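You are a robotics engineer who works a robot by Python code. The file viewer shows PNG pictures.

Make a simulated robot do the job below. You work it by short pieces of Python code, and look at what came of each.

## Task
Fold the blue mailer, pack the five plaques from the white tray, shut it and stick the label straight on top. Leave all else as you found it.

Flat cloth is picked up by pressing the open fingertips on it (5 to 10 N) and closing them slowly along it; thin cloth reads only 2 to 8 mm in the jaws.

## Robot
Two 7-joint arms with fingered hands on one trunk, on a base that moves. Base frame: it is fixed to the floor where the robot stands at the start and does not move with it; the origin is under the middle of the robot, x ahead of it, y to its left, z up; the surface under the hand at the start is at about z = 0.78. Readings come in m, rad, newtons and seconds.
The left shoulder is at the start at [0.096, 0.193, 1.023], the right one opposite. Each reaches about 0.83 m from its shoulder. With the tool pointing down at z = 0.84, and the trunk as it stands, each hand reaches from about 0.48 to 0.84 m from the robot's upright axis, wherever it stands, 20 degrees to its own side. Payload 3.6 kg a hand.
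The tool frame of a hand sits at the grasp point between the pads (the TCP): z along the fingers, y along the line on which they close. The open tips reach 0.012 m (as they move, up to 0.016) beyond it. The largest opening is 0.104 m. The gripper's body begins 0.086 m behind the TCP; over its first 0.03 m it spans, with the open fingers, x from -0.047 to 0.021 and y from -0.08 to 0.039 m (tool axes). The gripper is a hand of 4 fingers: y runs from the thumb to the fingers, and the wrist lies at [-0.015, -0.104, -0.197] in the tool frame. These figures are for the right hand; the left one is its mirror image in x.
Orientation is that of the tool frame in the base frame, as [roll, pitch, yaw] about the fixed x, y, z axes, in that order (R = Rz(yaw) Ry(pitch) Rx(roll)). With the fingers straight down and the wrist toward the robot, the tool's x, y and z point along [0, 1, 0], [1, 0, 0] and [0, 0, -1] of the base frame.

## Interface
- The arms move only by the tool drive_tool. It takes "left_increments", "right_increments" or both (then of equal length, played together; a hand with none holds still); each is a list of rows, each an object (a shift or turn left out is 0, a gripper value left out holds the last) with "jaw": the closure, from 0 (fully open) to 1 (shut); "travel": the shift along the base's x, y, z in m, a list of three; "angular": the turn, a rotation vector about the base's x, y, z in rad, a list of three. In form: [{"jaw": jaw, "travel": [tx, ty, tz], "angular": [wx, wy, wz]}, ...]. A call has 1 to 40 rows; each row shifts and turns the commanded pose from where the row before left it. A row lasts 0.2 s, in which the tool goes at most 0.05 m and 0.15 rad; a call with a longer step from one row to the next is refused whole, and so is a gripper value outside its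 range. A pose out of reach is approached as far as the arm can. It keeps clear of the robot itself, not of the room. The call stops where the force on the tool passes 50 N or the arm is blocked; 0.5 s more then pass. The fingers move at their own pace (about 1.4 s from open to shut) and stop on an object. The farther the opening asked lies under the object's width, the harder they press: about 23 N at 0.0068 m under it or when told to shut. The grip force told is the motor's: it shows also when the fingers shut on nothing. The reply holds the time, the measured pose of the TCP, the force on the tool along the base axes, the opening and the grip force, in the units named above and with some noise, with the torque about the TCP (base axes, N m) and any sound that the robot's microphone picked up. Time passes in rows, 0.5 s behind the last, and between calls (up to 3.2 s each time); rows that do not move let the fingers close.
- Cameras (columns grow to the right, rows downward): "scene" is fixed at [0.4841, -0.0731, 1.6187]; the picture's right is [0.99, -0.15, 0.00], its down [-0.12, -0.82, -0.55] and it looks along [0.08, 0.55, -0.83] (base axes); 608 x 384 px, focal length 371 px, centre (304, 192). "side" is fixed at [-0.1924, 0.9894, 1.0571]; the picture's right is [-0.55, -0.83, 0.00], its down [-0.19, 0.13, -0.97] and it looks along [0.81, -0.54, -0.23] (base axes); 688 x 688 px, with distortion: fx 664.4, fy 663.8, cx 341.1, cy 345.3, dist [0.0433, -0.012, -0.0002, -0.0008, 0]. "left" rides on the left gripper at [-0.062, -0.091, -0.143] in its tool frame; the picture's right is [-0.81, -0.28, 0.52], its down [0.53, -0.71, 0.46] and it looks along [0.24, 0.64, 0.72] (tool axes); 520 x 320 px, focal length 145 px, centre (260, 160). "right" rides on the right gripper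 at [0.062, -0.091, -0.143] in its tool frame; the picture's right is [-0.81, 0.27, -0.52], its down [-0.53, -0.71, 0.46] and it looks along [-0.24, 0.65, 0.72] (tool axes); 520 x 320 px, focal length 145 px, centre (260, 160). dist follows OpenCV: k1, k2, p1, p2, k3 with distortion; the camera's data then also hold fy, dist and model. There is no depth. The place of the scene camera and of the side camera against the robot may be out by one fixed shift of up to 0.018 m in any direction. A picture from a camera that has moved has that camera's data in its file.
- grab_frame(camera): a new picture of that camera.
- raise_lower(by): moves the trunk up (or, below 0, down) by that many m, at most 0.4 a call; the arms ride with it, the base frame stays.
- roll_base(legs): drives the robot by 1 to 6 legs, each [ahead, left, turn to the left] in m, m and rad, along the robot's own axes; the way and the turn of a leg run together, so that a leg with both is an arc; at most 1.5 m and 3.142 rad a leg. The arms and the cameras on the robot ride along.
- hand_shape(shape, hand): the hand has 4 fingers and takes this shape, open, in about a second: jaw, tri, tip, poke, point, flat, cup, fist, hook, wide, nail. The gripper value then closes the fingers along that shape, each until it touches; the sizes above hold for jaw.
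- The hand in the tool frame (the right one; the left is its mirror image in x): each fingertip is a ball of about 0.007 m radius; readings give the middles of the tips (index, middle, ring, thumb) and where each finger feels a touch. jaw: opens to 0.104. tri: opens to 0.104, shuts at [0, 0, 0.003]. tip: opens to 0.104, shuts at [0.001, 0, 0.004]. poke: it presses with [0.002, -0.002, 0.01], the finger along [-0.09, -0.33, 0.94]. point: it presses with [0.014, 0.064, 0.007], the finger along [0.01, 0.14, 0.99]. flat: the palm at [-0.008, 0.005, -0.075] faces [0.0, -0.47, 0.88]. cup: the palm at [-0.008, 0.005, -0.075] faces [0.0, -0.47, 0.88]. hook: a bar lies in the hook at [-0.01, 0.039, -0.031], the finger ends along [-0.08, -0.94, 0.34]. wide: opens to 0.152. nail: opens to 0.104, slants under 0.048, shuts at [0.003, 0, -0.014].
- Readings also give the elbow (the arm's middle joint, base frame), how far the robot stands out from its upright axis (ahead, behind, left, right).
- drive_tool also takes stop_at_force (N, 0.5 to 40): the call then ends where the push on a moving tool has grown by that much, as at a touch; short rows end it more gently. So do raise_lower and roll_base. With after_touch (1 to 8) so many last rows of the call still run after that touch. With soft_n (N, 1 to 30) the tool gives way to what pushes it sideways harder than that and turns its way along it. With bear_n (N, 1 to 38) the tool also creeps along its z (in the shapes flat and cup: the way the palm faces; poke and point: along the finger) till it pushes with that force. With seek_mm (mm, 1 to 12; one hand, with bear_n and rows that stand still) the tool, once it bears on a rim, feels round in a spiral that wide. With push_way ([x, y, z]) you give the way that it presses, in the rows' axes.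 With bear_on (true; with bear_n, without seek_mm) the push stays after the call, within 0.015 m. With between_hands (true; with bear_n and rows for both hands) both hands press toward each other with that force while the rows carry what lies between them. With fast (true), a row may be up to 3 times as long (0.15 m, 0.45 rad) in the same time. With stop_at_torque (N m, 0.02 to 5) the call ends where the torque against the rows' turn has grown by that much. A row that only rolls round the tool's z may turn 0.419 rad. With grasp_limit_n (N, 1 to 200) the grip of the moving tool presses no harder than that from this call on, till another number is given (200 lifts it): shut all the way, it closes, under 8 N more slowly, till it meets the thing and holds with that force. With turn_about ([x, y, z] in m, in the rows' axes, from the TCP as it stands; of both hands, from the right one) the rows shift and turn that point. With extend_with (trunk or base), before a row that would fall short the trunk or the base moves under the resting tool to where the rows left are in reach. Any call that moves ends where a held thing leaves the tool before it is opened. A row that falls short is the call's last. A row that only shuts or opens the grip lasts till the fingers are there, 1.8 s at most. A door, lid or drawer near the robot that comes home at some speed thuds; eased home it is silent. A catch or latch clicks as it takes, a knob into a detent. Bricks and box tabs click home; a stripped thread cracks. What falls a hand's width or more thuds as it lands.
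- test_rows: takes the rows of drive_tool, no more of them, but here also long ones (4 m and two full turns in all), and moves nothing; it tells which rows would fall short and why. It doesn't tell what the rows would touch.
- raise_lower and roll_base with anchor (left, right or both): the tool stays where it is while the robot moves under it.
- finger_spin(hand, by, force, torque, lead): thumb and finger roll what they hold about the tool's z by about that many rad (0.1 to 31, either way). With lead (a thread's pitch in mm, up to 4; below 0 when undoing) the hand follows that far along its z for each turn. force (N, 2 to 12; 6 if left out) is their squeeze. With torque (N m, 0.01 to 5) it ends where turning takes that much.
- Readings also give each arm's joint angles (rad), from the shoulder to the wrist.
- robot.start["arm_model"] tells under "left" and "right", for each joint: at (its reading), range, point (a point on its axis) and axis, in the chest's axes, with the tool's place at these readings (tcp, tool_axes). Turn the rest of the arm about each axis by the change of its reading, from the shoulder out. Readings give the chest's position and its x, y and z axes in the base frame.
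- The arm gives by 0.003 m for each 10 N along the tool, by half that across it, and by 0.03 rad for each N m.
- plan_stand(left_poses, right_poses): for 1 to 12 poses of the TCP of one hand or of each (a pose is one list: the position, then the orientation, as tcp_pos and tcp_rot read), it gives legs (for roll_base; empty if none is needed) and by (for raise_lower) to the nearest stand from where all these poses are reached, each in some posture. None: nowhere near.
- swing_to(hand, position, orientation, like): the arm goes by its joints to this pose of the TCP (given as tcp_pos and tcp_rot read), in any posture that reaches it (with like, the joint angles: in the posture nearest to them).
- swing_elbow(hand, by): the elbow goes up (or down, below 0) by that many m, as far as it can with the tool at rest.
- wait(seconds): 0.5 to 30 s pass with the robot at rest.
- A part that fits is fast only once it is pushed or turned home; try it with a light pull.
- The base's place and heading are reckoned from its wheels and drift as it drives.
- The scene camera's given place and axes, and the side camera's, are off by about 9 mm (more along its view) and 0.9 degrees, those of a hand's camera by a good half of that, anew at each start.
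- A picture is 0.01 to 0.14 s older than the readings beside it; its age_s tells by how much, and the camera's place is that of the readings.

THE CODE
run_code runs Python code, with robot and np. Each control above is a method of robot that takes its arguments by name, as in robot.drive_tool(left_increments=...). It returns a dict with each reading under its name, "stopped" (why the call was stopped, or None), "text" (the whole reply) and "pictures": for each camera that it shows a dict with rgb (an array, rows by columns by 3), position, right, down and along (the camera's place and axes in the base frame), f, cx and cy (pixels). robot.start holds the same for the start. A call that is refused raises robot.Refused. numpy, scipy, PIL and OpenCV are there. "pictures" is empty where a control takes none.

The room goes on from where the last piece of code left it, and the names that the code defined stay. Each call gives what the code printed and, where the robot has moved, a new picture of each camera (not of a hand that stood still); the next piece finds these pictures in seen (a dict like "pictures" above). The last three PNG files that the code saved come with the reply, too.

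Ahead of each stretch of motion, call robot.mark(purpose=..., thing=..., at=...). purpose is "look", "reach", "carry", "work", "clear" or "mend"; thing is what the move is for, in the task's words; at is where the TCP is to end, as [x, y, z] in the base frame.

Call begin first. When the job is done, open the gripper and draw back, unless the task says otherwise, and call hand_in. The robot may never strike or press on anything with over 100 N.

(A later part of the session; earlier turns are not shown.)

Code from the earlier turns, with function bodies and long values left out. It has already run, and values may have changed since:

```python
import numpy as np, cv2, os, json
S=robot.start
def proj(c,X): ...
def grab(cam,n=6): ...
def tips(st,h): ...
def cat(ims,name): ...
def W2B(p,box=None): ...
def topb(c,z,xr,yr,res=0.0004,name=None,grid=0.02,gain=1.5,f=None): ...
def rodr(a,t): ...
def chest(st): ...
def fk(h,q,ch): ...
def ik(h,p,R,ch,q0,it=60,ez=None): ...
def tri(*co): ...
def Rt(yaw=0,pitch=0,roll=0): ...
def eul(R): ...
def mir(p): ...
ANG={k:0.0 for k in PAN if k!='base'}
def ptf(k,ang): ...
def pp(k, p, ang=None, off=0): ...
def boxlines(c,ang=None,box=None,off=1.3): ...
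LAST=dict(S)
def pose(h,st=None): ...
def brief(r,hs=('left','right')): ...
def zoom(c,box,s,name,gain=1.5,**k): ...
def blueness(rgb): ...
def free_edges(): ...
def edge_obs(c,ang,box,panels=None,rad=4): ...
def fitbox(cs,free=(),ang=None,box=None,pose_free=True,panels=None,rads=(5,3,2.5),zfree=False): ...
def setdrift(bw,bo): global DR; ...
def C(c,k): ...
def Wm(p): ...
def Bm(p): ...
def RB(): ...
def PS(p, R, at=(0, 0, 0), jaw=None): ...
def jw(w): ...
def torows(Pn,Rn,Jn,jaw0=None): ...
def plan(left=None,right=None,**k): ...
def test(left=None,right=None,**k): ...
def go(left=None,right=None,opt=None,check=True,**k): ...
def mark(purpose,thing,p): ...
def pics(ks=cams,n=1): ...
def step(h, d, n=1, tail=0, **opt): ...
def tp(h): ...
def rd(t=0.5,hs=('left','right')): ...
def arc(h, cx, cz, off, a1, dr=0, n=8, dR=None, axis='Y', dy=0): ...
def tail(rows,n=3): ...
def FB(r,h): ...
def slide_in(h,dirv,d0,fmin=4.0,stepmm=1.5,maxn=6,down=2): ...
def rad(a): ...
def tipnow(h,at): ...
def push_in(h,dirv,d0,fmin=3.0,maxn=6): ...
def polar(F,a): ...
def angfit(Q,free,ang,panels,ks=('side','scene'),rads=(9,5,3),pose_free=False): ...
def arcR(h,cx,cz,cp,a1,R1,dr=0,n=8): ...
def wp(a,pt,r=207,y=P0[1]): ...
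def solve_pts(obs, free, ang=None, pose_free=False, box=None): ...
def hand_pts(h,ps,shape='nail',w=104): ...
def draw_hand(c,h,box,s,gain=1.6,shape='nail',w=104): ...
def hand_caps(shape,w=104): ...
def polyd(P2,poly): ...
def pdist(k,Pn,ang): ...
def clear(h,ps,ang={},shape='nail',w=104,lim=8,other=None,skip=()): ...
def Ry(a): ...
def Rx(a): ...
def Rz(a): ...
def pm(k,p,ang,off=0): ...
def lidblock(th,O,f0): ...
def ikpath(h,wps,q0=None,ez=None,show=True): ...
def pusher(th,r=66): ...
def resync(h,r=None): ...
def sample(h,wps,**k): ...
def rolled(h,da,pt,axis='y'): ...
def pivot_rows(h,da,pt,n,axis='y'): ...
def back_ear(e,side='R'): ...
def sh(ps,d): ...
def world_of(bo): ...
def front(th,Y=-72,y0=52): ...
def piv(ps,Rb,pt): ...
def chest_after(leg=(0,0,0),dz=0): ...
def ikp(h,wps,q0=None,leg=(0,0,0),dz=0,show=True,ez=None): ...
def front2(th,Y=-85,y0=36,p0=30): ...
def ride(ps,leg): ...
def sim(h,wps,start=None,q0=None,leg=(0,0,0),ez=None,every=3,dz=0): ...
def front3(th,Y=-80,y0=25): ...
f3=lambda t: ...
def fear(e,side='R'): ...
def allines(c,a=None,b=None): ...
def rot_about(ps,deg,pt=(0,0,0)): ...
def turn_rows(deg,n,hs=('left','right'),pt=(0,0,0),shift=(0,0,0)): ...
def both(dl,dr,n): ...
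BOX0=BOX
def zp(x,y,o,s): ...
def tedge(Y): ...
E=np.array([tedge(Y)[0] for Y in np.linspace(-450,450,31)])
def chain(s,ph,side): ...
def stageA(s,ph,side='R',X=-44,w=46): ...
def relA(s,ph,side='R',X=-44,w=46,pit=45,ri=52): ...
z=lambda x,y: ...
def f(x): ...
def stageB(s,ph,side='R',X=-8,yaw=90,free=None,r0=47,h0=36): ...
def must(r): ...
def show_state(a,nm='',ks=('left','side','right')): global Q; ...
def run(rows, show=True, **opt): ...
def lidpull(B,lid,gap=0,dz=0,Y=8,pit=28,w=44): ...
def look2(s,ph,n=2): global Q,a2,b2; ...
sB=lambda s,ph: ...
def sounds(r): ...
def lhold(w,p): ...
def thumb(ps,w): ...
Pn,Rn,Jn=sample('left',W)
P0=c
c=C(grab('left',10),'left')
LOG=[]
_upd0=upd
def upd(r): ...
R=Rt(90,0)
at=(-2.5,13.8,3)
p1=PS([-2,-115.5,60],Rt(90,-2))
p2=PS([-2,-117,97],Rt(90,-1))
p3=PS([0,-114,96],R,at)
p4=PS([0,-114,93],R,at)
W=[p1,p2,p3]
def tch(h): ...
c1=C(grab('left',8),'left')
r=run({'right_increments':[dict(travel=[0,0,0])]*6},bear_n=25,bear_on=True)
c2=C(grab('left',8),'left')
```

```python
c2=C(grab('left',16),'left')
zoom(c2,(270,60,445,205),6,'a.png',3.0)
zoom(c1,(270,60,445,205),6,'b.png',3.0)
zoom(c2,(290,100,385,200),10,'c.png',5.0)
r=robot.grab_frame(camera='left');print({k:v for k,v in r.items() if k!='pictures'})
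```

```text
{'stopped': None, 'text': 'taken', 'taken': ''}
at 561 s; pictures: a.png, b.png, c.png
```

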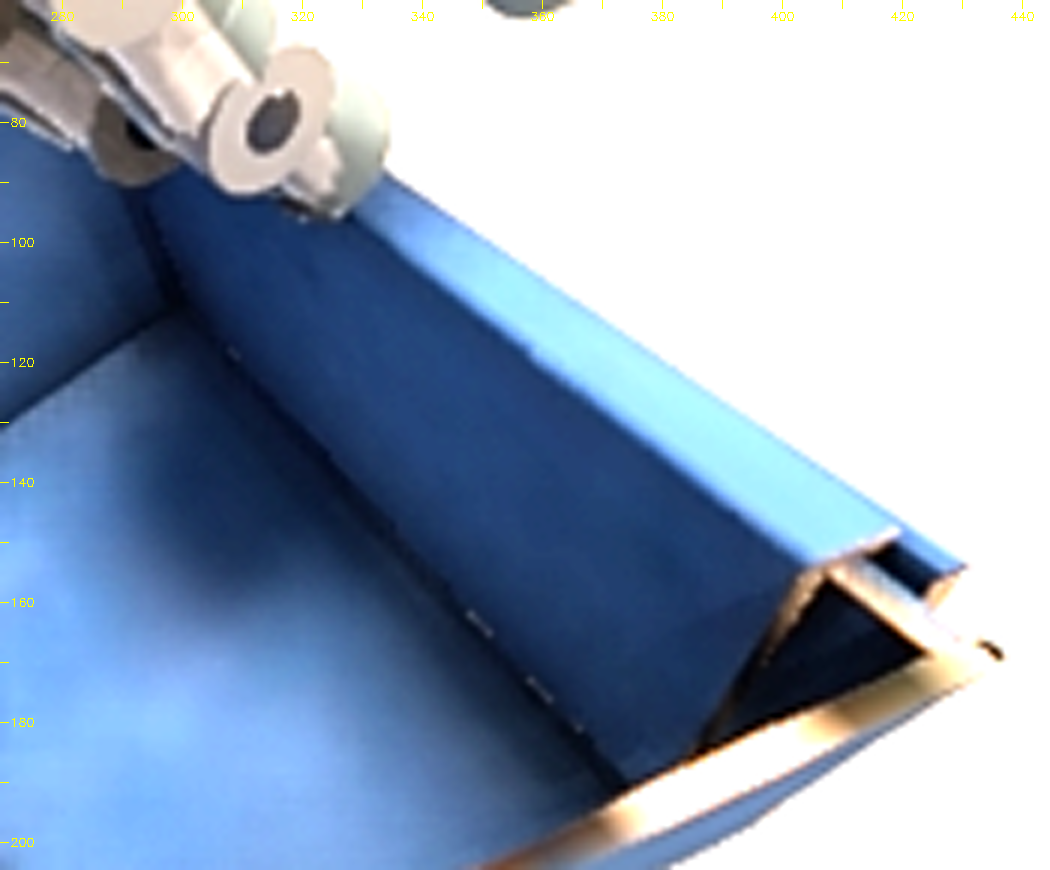

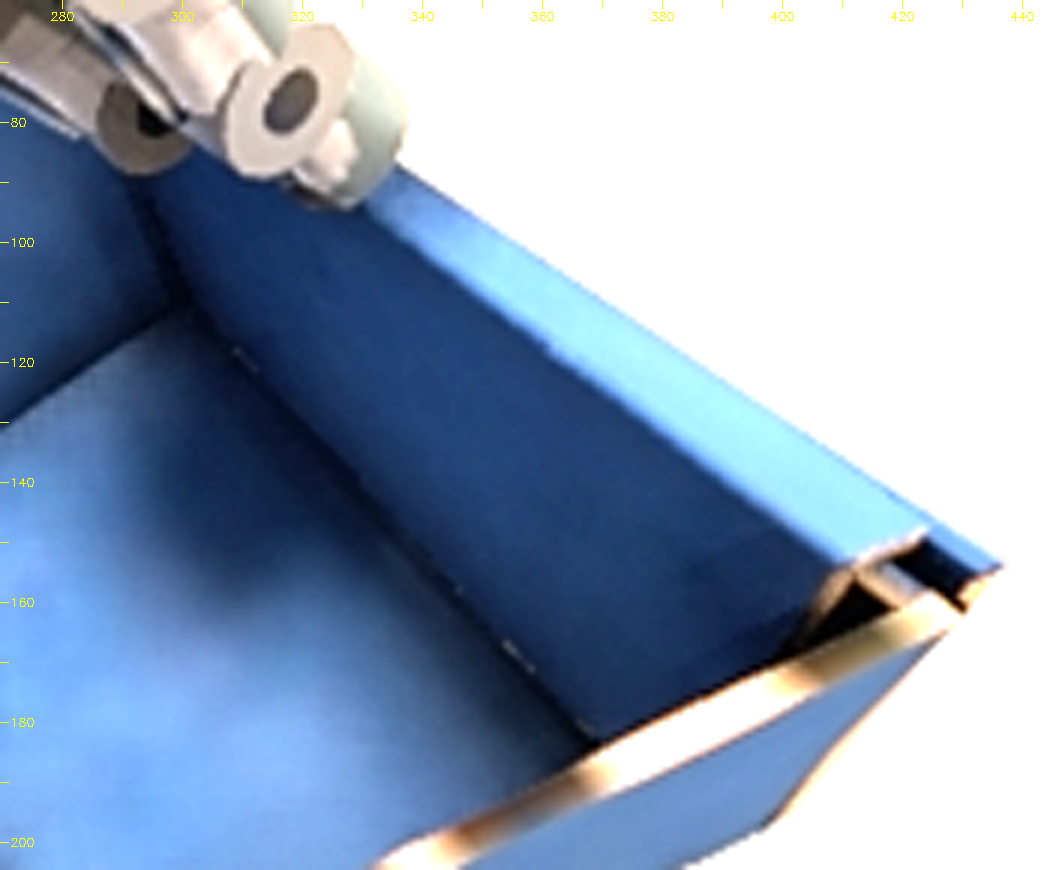

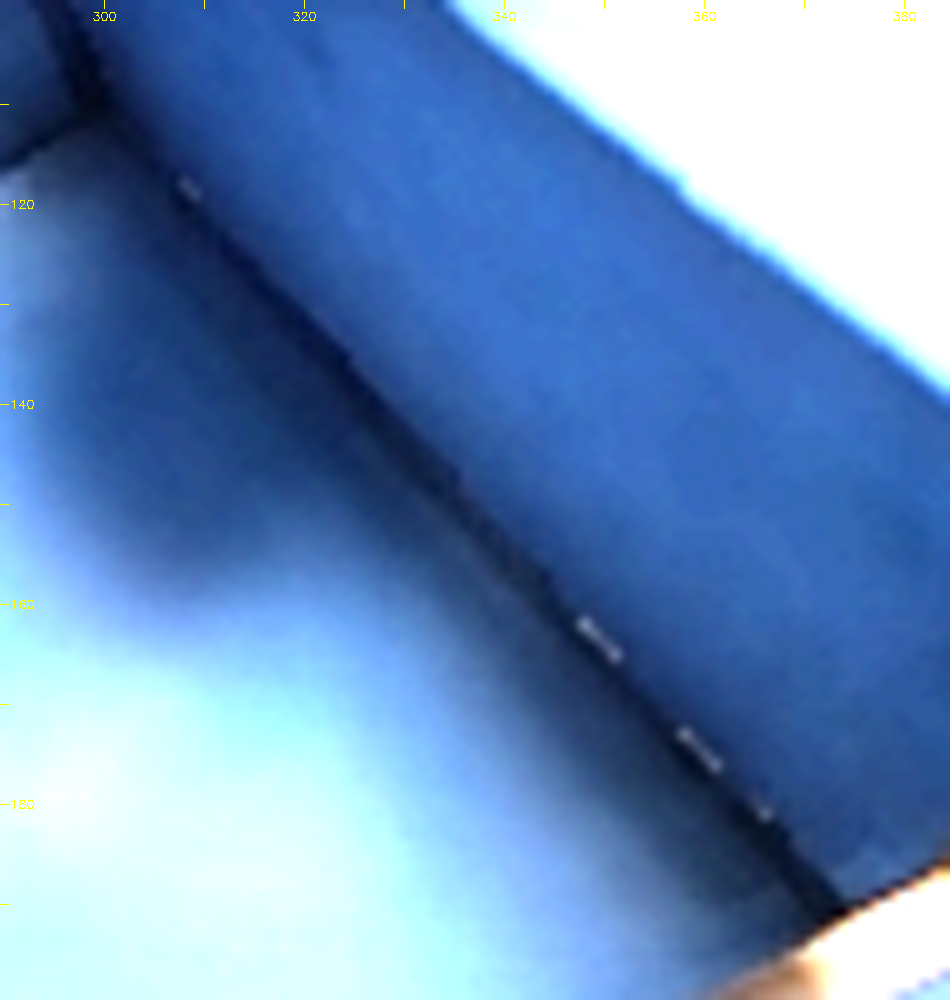

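```python
zoom(c2,(80,60,460,320),3,'a.png',2.0,lines=allines(c2))
zoom(c2,(80,60,460,320),3,'b.png',2.0)
cat([zoom(c2,(180,190,215,285),9,None,2.2),zoom(c2,(385,135,445,210),11,None,1.0)],'c.png')
```

```text
at 561 s; pictures: a.png, b.png, c.png
```

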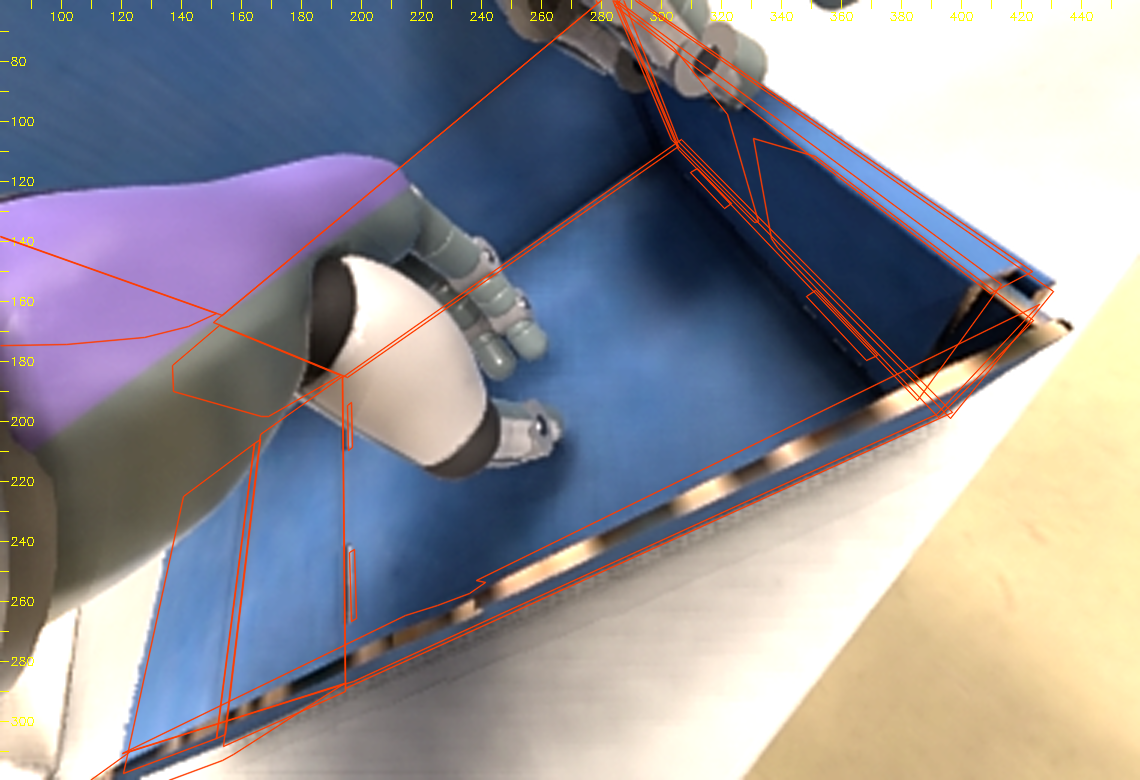

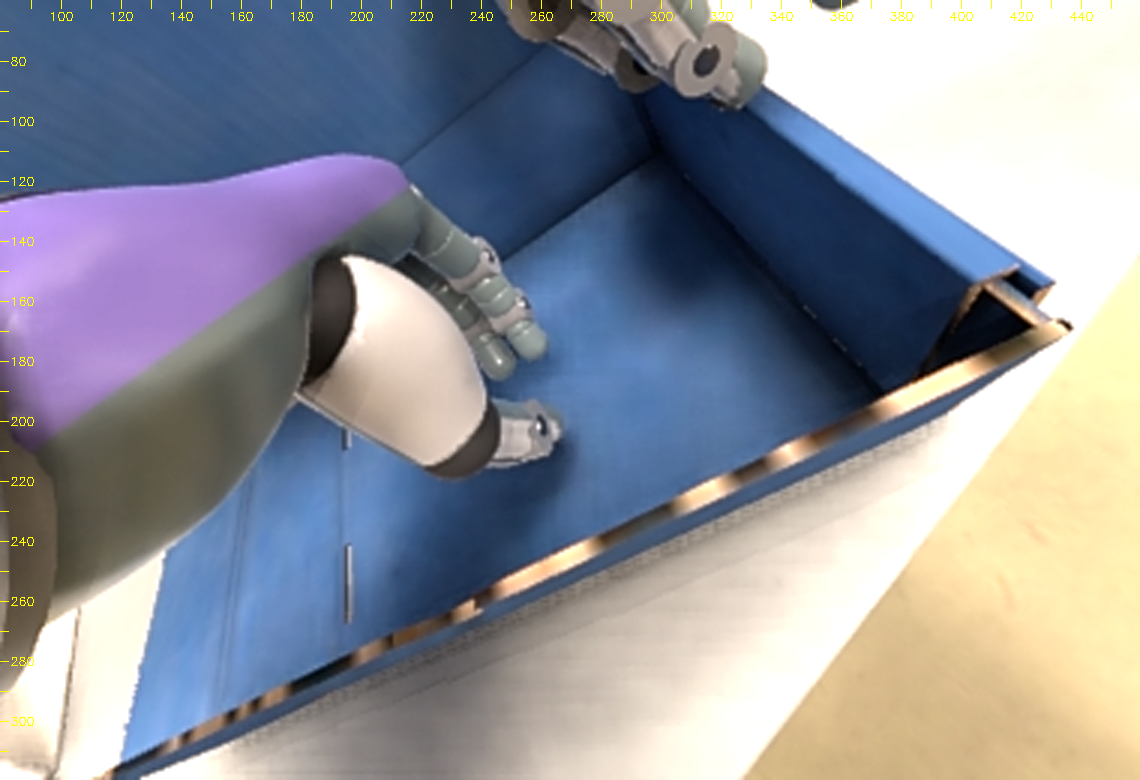

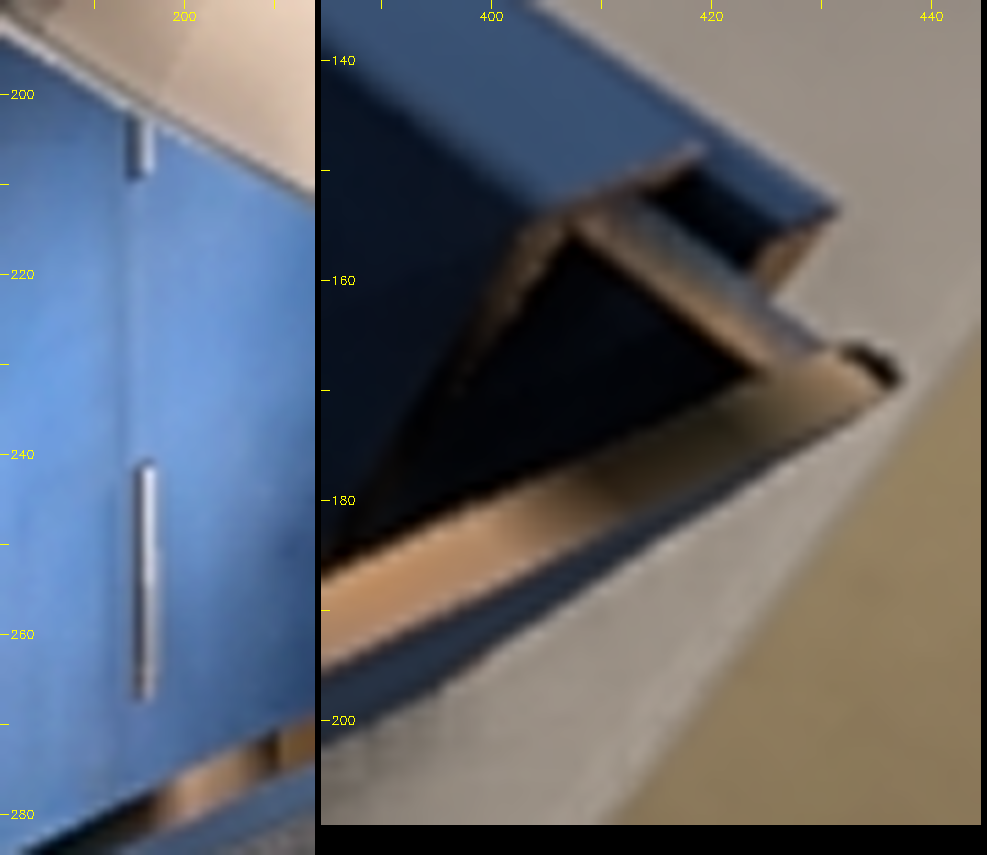

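```python
a,b=solve_pts([(c2,'base',[-26,115],(195.6,241)),(c2,'base',[-54,115],(195.6,267.3)),(c2,'base',[26,115],(195,209.5)),(c2,'F',[-153,-116.5],(433,168)),(c2,'F',[-153,-10],(240,259)),(c2,'sR',[-77,-198],(428.5,155.5)),(c2,'base',[-77,-119.5],(396,197))],['F','sR'],pose_free=True)
mark('work','mailer right wall',sh(pose('right'),[0,-4.5,0]))
r=step('right',[0,-4.5,0],4,tail=2,bear_n=22,bear_on=True)
tch('right')
c3=C(grab('left',8),'left')
cat([zoom(c2,(330,110,445,205),5,None,2.5),zoom(c3,(330,110,445,205),5,None,2.5)],'a.png')
```

```text
{'F': 85.7, 'sR': 90.6} [1.  0.4 0. ] res [ 1.3  1.9  1.8 -1.5  1.2 -0.3 -0.2 -0.3 -1.   0.8 -0.2 -0.3  0.2  0.6]
  !! right off its command by [-0.2 -0.2  6.6]
t 562.8 stopped: None
   left [-10.8 -11.2  28.6] F [-0.  -0.1  0. ] w 0.0188 ff 0.0 touch [] 
   right [  -2.3 -129.7   94. ] F [-1.1 -0.8 22. ] w 0.0183 ff 0.0 touch [0, 1] bear
right tips [array([  -8.2, -113.1,   90.6]), array([   8.4, -111.7,   90. ]), array([  25.8, -114. ,   93.5]), array([  -2.2, -145.8,   91.3])] touch [array([  -9.2, -112.5,   83.9]), array([   4.7, -114. ,   81.8]), None, None]
at 563 s; pictures: scene, right, side, a.png
```

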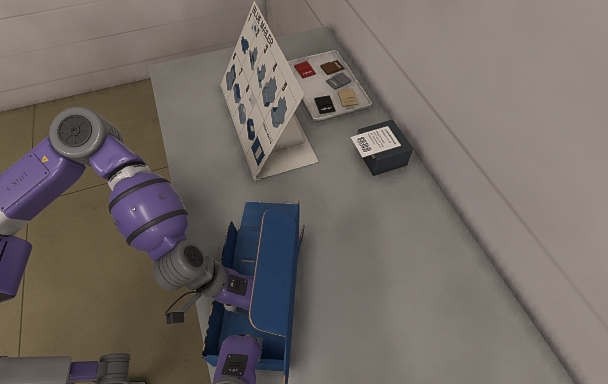

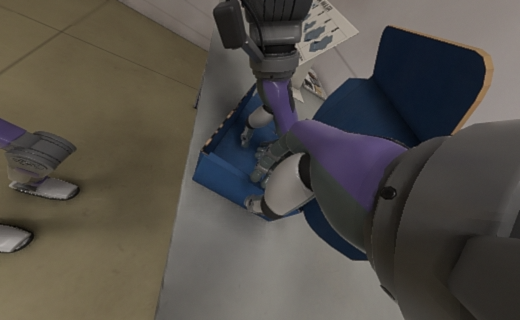

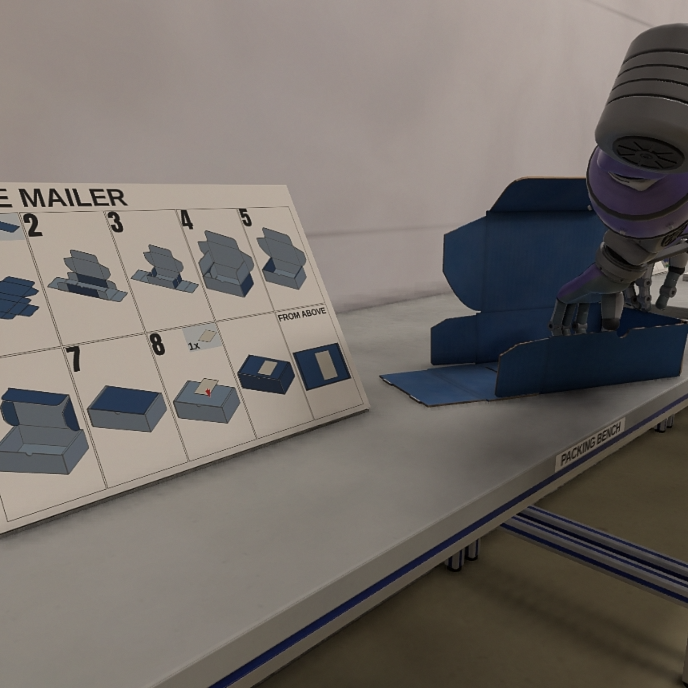

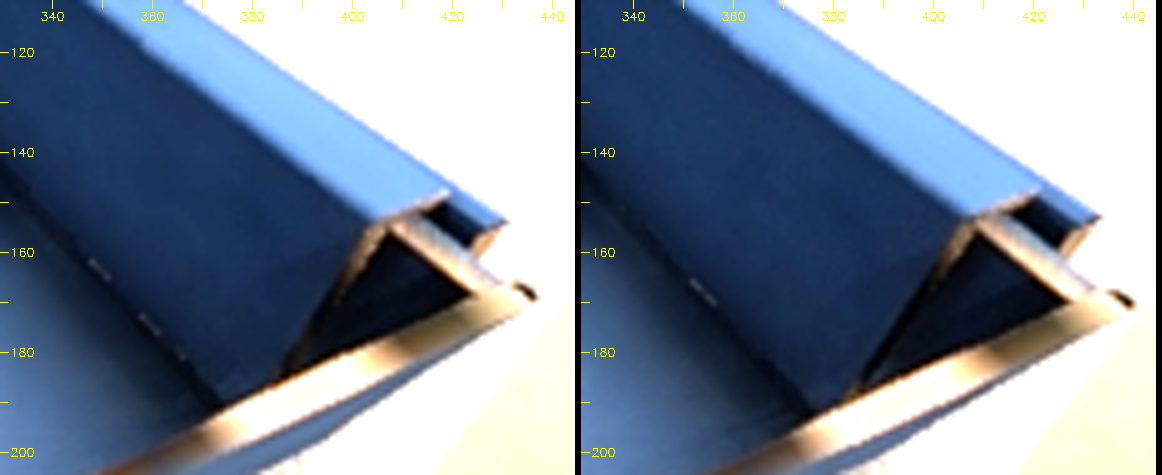

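```python
from scipy.ndimage import map_coordinates
import matplotlib
def prof(cam,X0,X1,Ys,z=2.6,ch=0):
    out=[]
    im=(cam['rgb'].astype(float)/255)**2.2
    for Y in Ys:
        pts=np.array([Wm([x,Y,z]) for x in np.linspace(X0,X1,60)]);u=proj(cam,pts)
        out.append([map_coordinates(im[...,k],[u[:,1],u[:,0]],order=1).mean() for k in range(3)])
    return np.array(out)
Ys=np.arange(-118,-103,0.75)
np.set_printoptions(linewidth=200,suppress=True)
print(Ys)
for n,cam in(('pinch',P0),('rel',c),('c1',c1),('c2',c2),('c3',c3)):
    a=prof(cam,-50,-29,Ys);b=prof(cam,-22,-12,Ys);d=prof(cam,30,52,Ys)
    print(n,'tab R',(a[:,0]*1e4).round().astype(int));print('    B',(a[:,2]*1e4).round().astype(int));print('  mid B',(b[:,2]*1e4).round().astype(int));print('  back R',(d[:,0]*1e4).round().astype(int))
Ys=np.arange(108,125,0.75);print(Ys)
for n,cam in(('pinch',P0),('c2',c2),('c3',c3)):
    a=prof(cam,-50,-29,Ys);b=prof(cam,-20,15,Ys)
    print(n,'slot R',(a[:,0]*1e3).round().astype(int));print('    B',(a[:,2]*1e3).round().astype(int));print('  mid B',(b[:,2]*1e3).round().astype(int))
```

```text
Traceback (most recent call last):
  File "code136", line 2, in <module>
    import matplotlib
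ModuleNotFoundError: No module named 'matplotlib'
at 563 s; pictures: none, as the robot has not moved
```

```python
from scipy.ndimage import map_coordinates
def prof(cam,X0,X1,Ys,z=2.6,ch=0):
    out=[]
    im=(cam['rgb'].astype(float)/255)**2.2
    for Y in Ys:
        pts=np.array([Wm([x,Y,z]) for x in np.linspace(X0,X1,60)]);u=proj(cam,pts)
        out.append([map_coordinates(im[...,k],[u[:,1],u[:,0]],order=1).mean() for k in range(3)])
    return np.array(out)
Ys=np.arange(-118,-103,0.75)
np.set_printoptions(linewidth=200,suppress=True)
print(Ys)
for n,cam in(('pinch',P0),('rel',c),('c1',c1),('c2',c2),('c3',c3)):
    a=prof(cam,-50,-29,Ys);b=prof(cam,-22,-12,Ys);d=prof(cam,30,52,Ys)
    print(n,'tab R',(a[:,0]*1e4).round().astype(int));print('    B',(a[:,2]*1e4).round().astype(int));print('  mid B',(b[:,2]*1e4).round().astype(int));print('  back R',(d[:,0]*1e4).round().astype(int))
Ys=np.arange(108,125,0.75);print(Ys)
for n,cam in(('pinch',P0),('c2',c2),('c3',c3)):
    a=prof(cam,-50,-29,Ys);b=prof(cam,-20,15,Ys)
    print(n,'slot R',(a[:,0]*1e3).round().astype(int));print('    B',(a[:,2]*1e3).round().astype(int));print('  mid B',(b[:,2]*1e3).round().astype(int))
```

```text
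[-118.   -117.25 -116.5  -115.75 -115.   -114.25 -113.5  -112.75 -112.   -111.25 -110.5  -109.75 -109.   -108.25 -107.5  -106.75 -106.   -105.25 -104.5  -103.75]
pinch tab R [ 6  5  5  4  4  3  2  3 16 49 46 14  2  2  2  3  4  4  4  5]
    B [71 65 58 53 47 40 32 23 33 61 52 19  9 16 22 27 31 34 38 42]
  mid B [48 45 39 33 27 22 20 21 21 22 25 33 37 40 44 47 53 63 69 67]
  back R [ 21  20  22  19  16  16  16  16  24  38  56  92 146 211 291 366 402 400 392 404]
rel tab R [ 8  8  7  7  6  5  5  4  4  5 11  7  1  1  2  3  3  4  5  6]
    B [85 82 77 72 67 63 58 51 43 38 42 27 12 12 18 24 29 35 40 45]
  mid B [63 56 51 45 42 40 37 33 29 26 22 19 20 25 29 35 40 41 45 48]
  back R [ 34  36  28  23  24  22  18  18  21  22  29  34  37  59  99 153 204 258 314 371]
c1 tab R [7 6 6 5 5 4 4 3 5 9 3 1 1 2 2 3 4 4 5 7]
    B [92 87 82 76 70 63 56 48 43 39 21 12 15 21 26 31 37 41 46 52]
  mid B [109 101  93  85  77  71  64  56  45  31  24  22  24  32  43  49  51  52  55  59]
  back R [3 3 3 2 2 2 1 1 1 2 1 0 0 0 1 1 1 1 1 1]
c2 tab R [ 7  7  6  6  6  5  4  4  3  3  5 11  4  1  1  2  2  3  4  4]
    B [103  98  93  88  82  75  68  60  51  43  42  45  24  13  15  21  26  31  36  40]
  mid B [127 121 114 107 100  92  83  76  69  61  51  37  27  24  25  33  43  50  51  51]
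  back R [6 5 5 4 4 3 3 2 2 2 2 2 1 0 0 1 1 1 1 1]
c3 tab R [ 7  7  6  6  5  5  4  4  3  3  5 11  5  1  1  2  3  4  4  5]
    B [100  97  92  87  81  73  67  59  52  45  42  43  24  14  16  23  29  34  39  43]
  mid B [123 116 111 104  95  87  78  70  62  55  45  34  28  25  28  36  48  55  55  57]
  back R [5 5 4 4 4 3 3 2 2 2 3 3 2 1 0 1 1 1 1 1]
[108.   108.75 109.5  110.25 111.   111.75 112.5  113.25 114.   114.75 115.5  116.25 117.   117.75 118.5  119.25 120.   120.75 121.5  122.25 123.   123.75 124.5 ]
pinch slot R [20 19 19 19 20 22 26 35 43 51 55 55 35 16 10 15 20 21 20 19 18 17 18]
    B [87 85 83 81 78 76 75 79 82 83 80 73 51 29 26 42 58 66 71 76 76 77 79]
  mid B [114 114 113 113 112 111 111 110 110 110 109 109 109 108 105 102  98  96  93  92  95  97 100]
c2 slot R [21 21 21 21 22 22 25 32 40 52 65 73 51 27 13 16 20 21 21 21 19 18 17]
    B [92 91 89 88 84 80 77 78 80 86 92 93 67 39 27 39 51 61 69 76 76 77 79]
  mid B [120 120 120 119 118 118 117 117 116 116 117 117 117 116 113 109 106 102  99  98 100 102 104]
c3 slot R [20 19 19 19 20 22 24 32 45 57 60 62 55 42 31 29 28 27 24 22 20 18 17]
    B [86 85 83 80 78 74 71 73 78 82 75 66 55 44 35 42 52 61 67 73 76 77 78]
  mid B [118 118 118 117 117 116 116 115 115 115 116 116 116 116 113 109 105 102  99  96  98 101 104]
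at 563 s; pictures: none, as the robot has not moved
```

```python
r=step('right',[0,-1.5,0],4,tail=4,bear_n=38)
tch('right')
c4=C(grab('left',8),'left')
cat([zoom(c3,(330,110,445,205),5,None,2.5),zoom(c4,(330,110,445,205),5,None,2.5)],'a.png')
print(r['right_force'],r['right_mean force'])
```

```text
!! right off its command by [-0.1  0.1 11.2]
t 564.5 stopped: None
   left [-11.5 -11.4  28.9] F [-0.2 -0.1  0. ] w 0.0188 ff 0.0 touch [] 
   right [  -0.9 -129.2   93.1] F [-0.5  2.3 37.5] w 0.0164 ff 0.0 touch [0, 1] 
right tips [array([  -6.9, -113.2,   89.3]), array([  10.4, -113.7,   89.5]), array([  27.3, -113.7,   93. ]), array([  -0.9, -145.2,   90.1])] touch [array([  -9.1, -112.4,   82.3]), array([   5.9, -115. ,   82.1]), None, None]
[1.6, 1.9, 36.3] [-0.01, 2.39, 37.54]
at 565 s; pictures: scene, side, a.png
```

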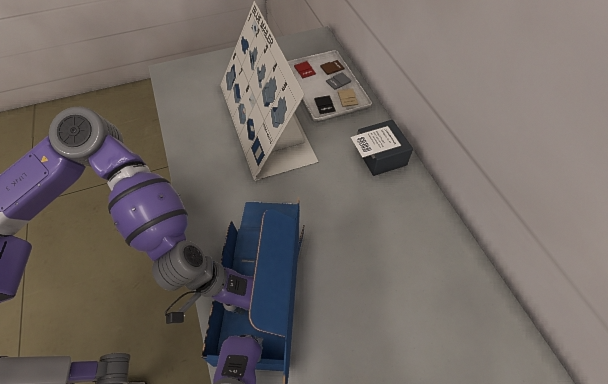

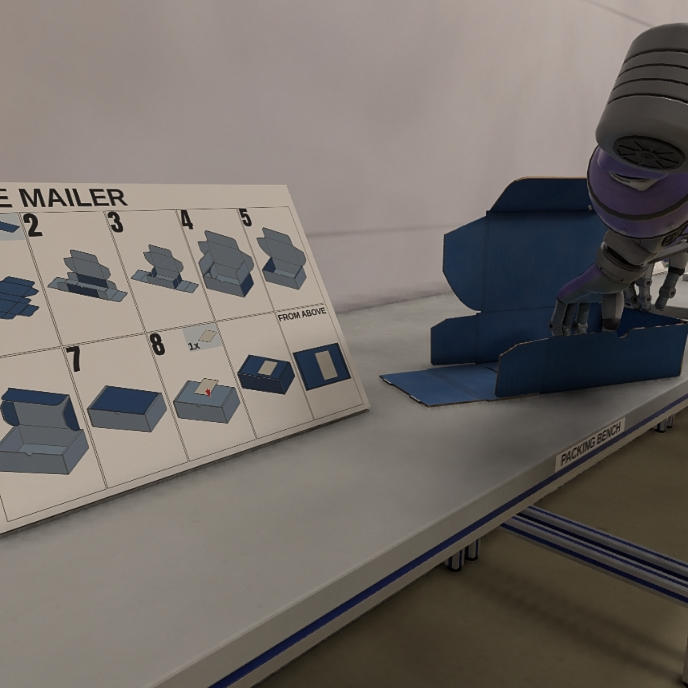

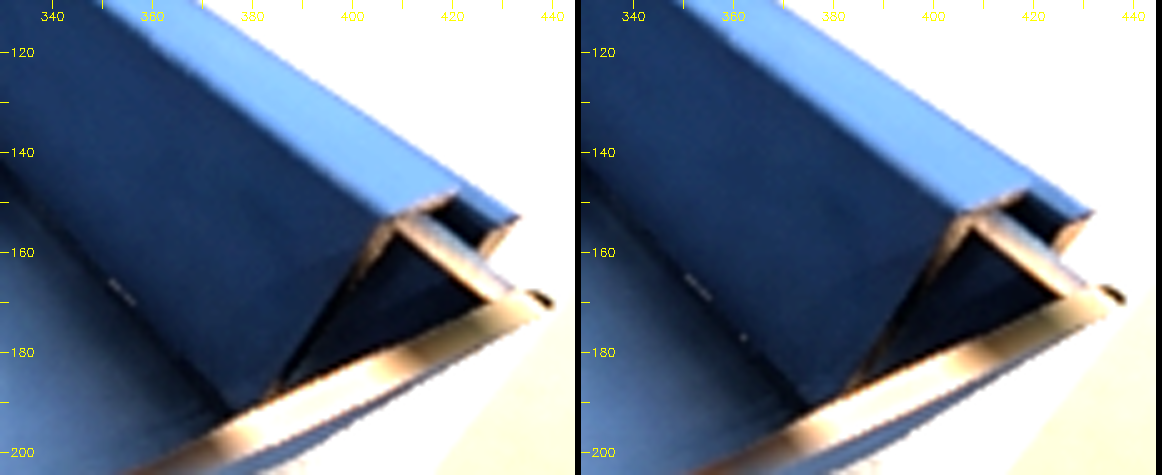

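```python
resync('left')
ANG.update(F=85,B=85)
R=Rt(0,0)
W=[PS([-14,-12,75],R),PS([-45,-14,104],R,jaw=jw(26)),PS([-82,-18,92],R),PS([-82,-22,62],R,jaw=jw(24))]
oth=hand_pts('right',pose('right'),'jaw',17)
for w in W:print(Bm(w[0]).round(1),clear('left',w,shape='jaw',w=24,other=oth))
assert test(W,None)
mark('reach','mailer front wall',W[-1])
r=must(run(plan(W,None)))
pe=PS([-63,-22,62],R)
mark('work','mailer front wall',pe)
r=step('left',[19,0,0],6,tail=2,stop_at_force=6)
tch('left');tch('right')
c5=C(grab('left',8),'left')
zoom(c5,(200,40,480,260),4,'a.png',2.0,lines=allines(c5,{'F':90}))
```

```text
[-14. -12.  75.] []
[-45. -14. 104.] []
[-82. -18.  92.] []
[-82. -22.  62.] []
6 rows: ['every row is in reach']
  !! left off its command by [ 4.6  1.8 -0.7]
t 566.8 stopped: None
   left [-77.4 -20.2  61.3] F [ 0.1 -0.1  0. ] w 0.0238 ff 0.0 touch [] 
   right [  -0.1 -128.6   94.2] F [-0.4  3.3 37.1] w 0.0174 ff 0.0 touch [0, 1] 
t 568.9 stopped: None
   left [-61.1 -20.7  60.7] F [-3.  -0.1  0.9] w 0.0241 ff 0.1 touch [3] 
   right [  -0.5 -128.8   94. ] F [-1.1  2.8 36.3] w 0.0179 ff 0.1 touch [0, 1] 
left tips [array([-42.5, -26.5,  56.3]), array([-41.3,  -9.1,  57. ]), array([-42.3,   7.9,  60.6]), array([-83. , -20.6,  58.3])] touch [None, None, None, array([-76.4, -21.1,  57.4])]
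right tips [array([  -7.2, -112.5,   90.8]), array([  10. , -113.4,   91.1]), array([  27.7, -113.2,   94. ]), array([  -0.5, -144.8,   91. ])] touch [array([  -8.4, -112. ,   84. ]), array([   6.1, -114.1,   83.1]), None, None]
at 569 s; pictures: scene, left, side, a.png
```

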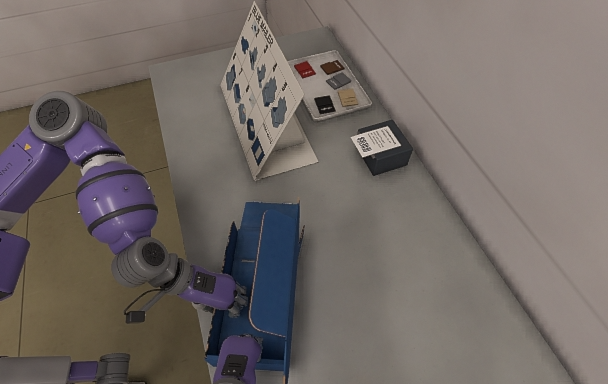

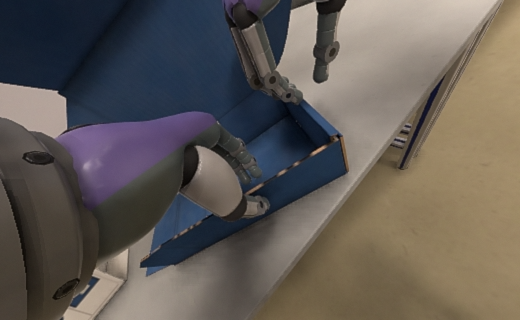

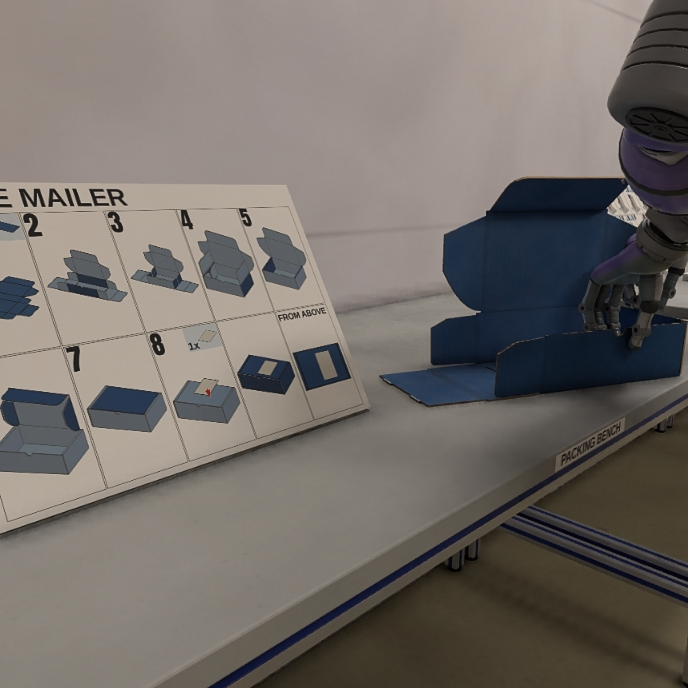

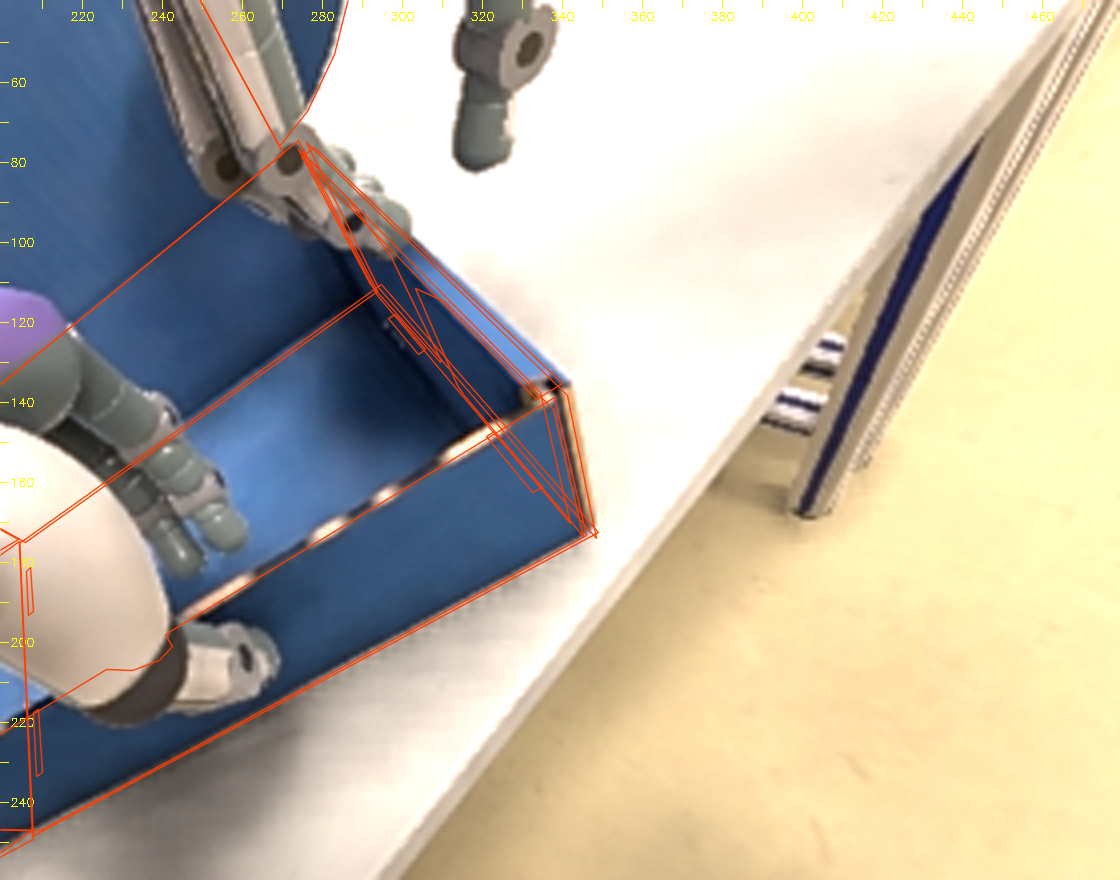

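```python
P=pics(n=5)
ANG['F']=90
a,b=fitbox([P['side'],P['scene']],free=['B','lid','tuck','wL','eBL','eFL','F'],panels=['B','lid','tuck','wL','eBL','eFL','F','sL','iL'],pose_free=True)
cat([zoom(P['side'],(360,160,688,420),2,None,1.8,lines=boxlines(P['side'],a,b)),zoom(P['scene'],(190,180,320,384),3,None,1.5,lines=boxlines(P['scene'],a,b))],'a.png')
print(pm('tuck',[[374,0],[303,0]],a))
```

```text
fit n [124, 116] rms 1.04 dxy,yaw,z [ 4.78 -0.65 -0.09  0.  ] {'B': np.float64(86.9), 'lid': np.float64(3.6), 'tuck': np.float64(48.8), 'wL': np.float64(1.7), 'eBL': np.float64(-1.5), 'eFL': np.float64(-2.7), 'F': np.float64(87.5)}
[[ 24.85275898   0.         274.4400793 ]
 [ 78.7134355    0.         228.17964778]]
at 569 s; pictures: a.png
```

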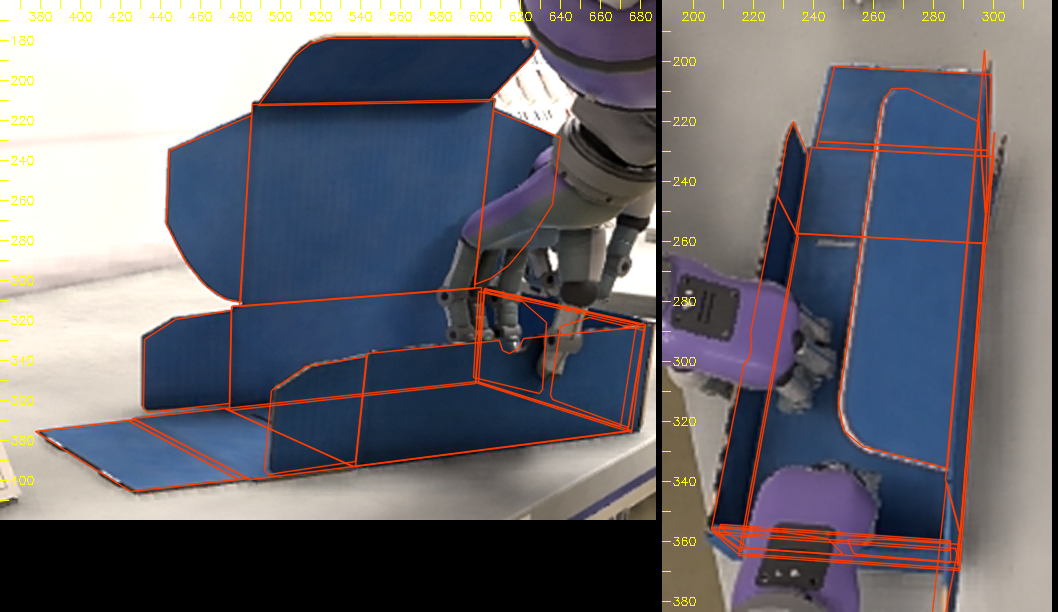

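```python
ANG.update(B=85.5,lid=4,tuck=49,eBL=-2,eFL=-3)
print(pm('tuck',[[374,0],[303,0]]))
R=Rt(0,0)
W=[PS([-70,-21,70],R,jaw=jw(26)),PS([-74,-18,110],R,jaw=jw(40)),PS([-72,0,240],R,jaw=jw(95)),PS([-45,8,304],R,jaw=jw(104)),PS([25,10,296],R),PS([44,10,250],R),PS([44,10,219],R)]
oth=hand_pts('right',pose('right'),'jaw',17)
Pn,Rn,Jn=sample('left',W)
for p,Rr,j in zip(Pn,Rn,Jn):print(Bm(p).round(),clear('left',(p,Rr.as_matrix()),shape='jaw',w=104*(1-j),other=oth,lim=14))
print(test(W+[PS([-15,10,219],R)],None))
```

```text
Traceback (most recent call last):
  File "code141", line 2, in <module>
    print(pm('tuck',[[374,0],[303,0]]))
          ~~^^^^^^^^^^^^^^^^^^^^^^^^^^
TypeError: pm() missing 1 required positional argument: 'ang'
at 569 s; pictures: none, as the robot has not moved
```

```python
print(pm('tuck',[[374,0],[303,0]],{}))
R=Rt(0,0)
W=[PS([-70,-21,70],R,jaw=jw(26)),PS([-74,-18,110],R,jaw=jw(40)),PS([-72,0,240],R,jaw=jw(95)),PS([-45,8,304],R,jaw=jw(104)),PS([25,10,296],R),PS([44,10,250],R),PS([44,10,219],R)]
oth=hand_pts('right',pose('right'),'jaw',17)
def chk(h,W,shape='jaw',ang={},other=None,lim=12,start=None,every=1,skip=()):
    Pn,Rn,Jn=sample(h,W,**({'start':start} if start else {}))
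    for i,(p,Rr,j) in enumerate(zip(Pn,Rn,Jn)):
        o=clear(h,(p,Rr.as_matrix()),ang,shape=shape,w=104*(1-j),other=other,lim=lim,skip=skip)
        if o and i%every==0:print('  ',i,Bm(p).round(),o)
chk('left',W,other=oth,lim=14)
print(test(W+[PS([-15,10,219],R)],None))
```

```text
[[ 30.31393964   0.         275.0968574 ]
 [ 83.48979582   0.         228.05083398]]
   0 [-63. -22.  62.] ['th-F -3']
   1 [-72. -20.  79.] ['th-F 9']
   13 [ 44.  10. 240.] ['f-lid 13', 'f-tuck 13']
   14 [ 44.  10. 219.] ['f-lid 8', 'f-tuck 8']
16 rows: ['every row is in reach']
True
at 569 s; pictures: scene, side
```

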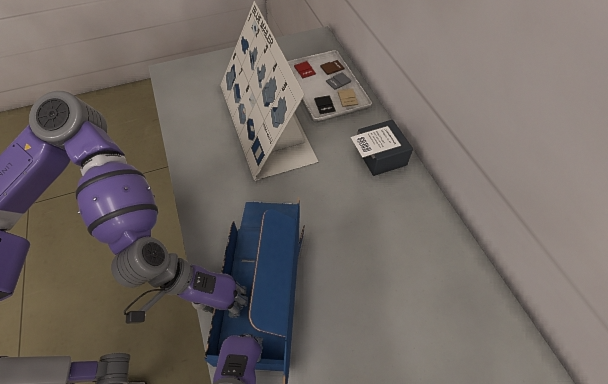

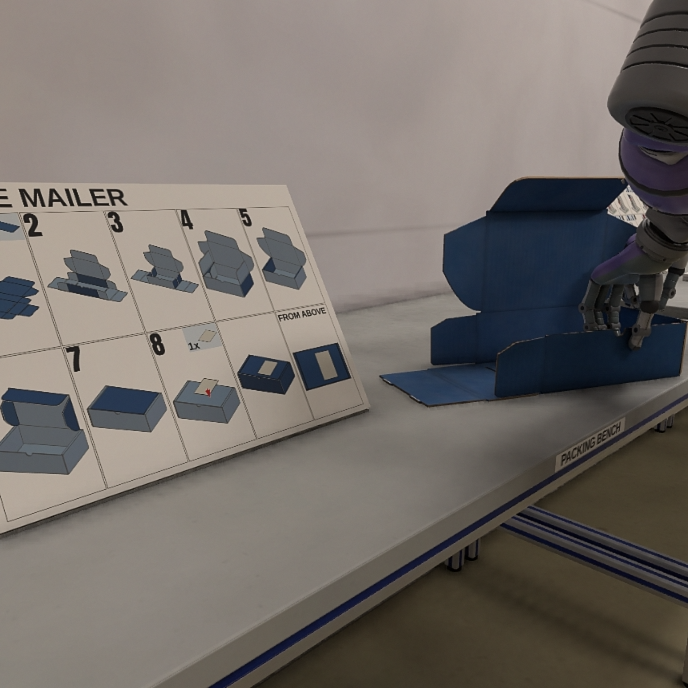

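```python
for B_,l_ in((88,8),(90,10),(90,14),(91,18)):print(B_,l_,pm('lid',[303,0],dict(B=B_,lid=l_)).round(),clear('right',pose('right'),dict(B=B_,lid=l_),shape='jaw',w=17,lim=15))
mark('reach','mailer lid',W[-1])
r=must(run(plan(W,None)))
mark('work','mailer back wall',PS([-6,10,219],R))
r=step('left',[-50,0,-2],8,tail=3)
tch('left');tch('right')
P=pics(['side','scene'],4)
a,b=fitbox([P['side'],P['scene']],free=['B','lid','tuck','wL','eBL','eFL','F'],ang=dict(B=88,lid=12),panels=['B','wL','eBL','eFL','F','sL','iL','lid'],pose_free=True,rads=(8,5,3))
cat([zoom(P['side'],(360,160,688,420),2,None,1.8,lines=boxlines(P['side'],a,b)),zoom(P['scene'],(190,180,320,384),3,None,1.5,lines=boxlines(P['scene'],a,b))],'a.png')
```

```text
88 8 [ 63.   0. 227.] ['f-eBR 11', 'f-sR 5', 'f-tR 3', 'f-iR 3']
90 10 [ 50.   0. 226.] ['palm-lid 10', 'f-eBR 13', 'palm-wR 9', 'flange-wR 5', 'f-sR 5', 'f-tR 3', 'f-iR 3']
90 14 [ 40.   0. 224.] ['palm-lid 3', 'f-lid 12', 'f-eBR 13', 'palm-wR 0', 'flange-wR -1', 'f-sR 5', 'f-tR 3', 'f-iR 3']
91 18 [ 26.   0. 220.] ['palm-lid -8', 'f-lid 2', 'f-eBR 13', 'palm-wR -12', 'flange-wR -8', 'f-wR 9', 'f-sR 5', 'f-tR 3', 'f-iR 3']
t 572.5 stopped: None
   left [ 45.5   9.  216.2] F [ 0.1 -0.2  0.2] w 0.0959 ff 0.0 touch [] 
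   right [  -1.9 -129.4   93.5] F [-1.   0.9 37.6] w 0.0164 ff 0.1 touch [0, 1] 
t 575.4 stopped: None
   left [ -4.3  11.1 216.3] F [ 0.2 -0.2  0.3] w 0.0957 ff 0.1 touch [] 
   right [  -2.1 -129.1   93. ] F [-1.5  1.6 37.2] w 0.0179 ff 0.0 touch [0, 1] 
left tips [array([ 54.6,   5.5, 214.6]), array([ 54.7,  22.4, 212.5]), array([ 55.8,  39.1, 216.1]), array([-63.1,  11.2, 214.1])] touch []
right tips [array([  -8.8, -112.8,   89.8]), array([   9.1, -114.5,   90.6]), array([  26.1, -113.5,   93. ]), array([  -2.1, -145.1,   90. ])] touch [array([  -9.6, -112.9,   83. ]), array([   4.6, -115.3,   82.3]), None, None]
fit n [72, 63] rms 1.07 dxy,yaw,z [ 5.03 -1.7   0.61  0.  ] {'B': np.float64(88.9), 'lid': np.float64(14.6), 'tuck': np.float64(49.0), 'wL': np.float64(4.9), 'eBL': np.float64(-3.9), 'eFL': np.float64(-18.7), 'F': np.float64(87.9)}
at 578 s; pictures: scene, left, side, a.png
```

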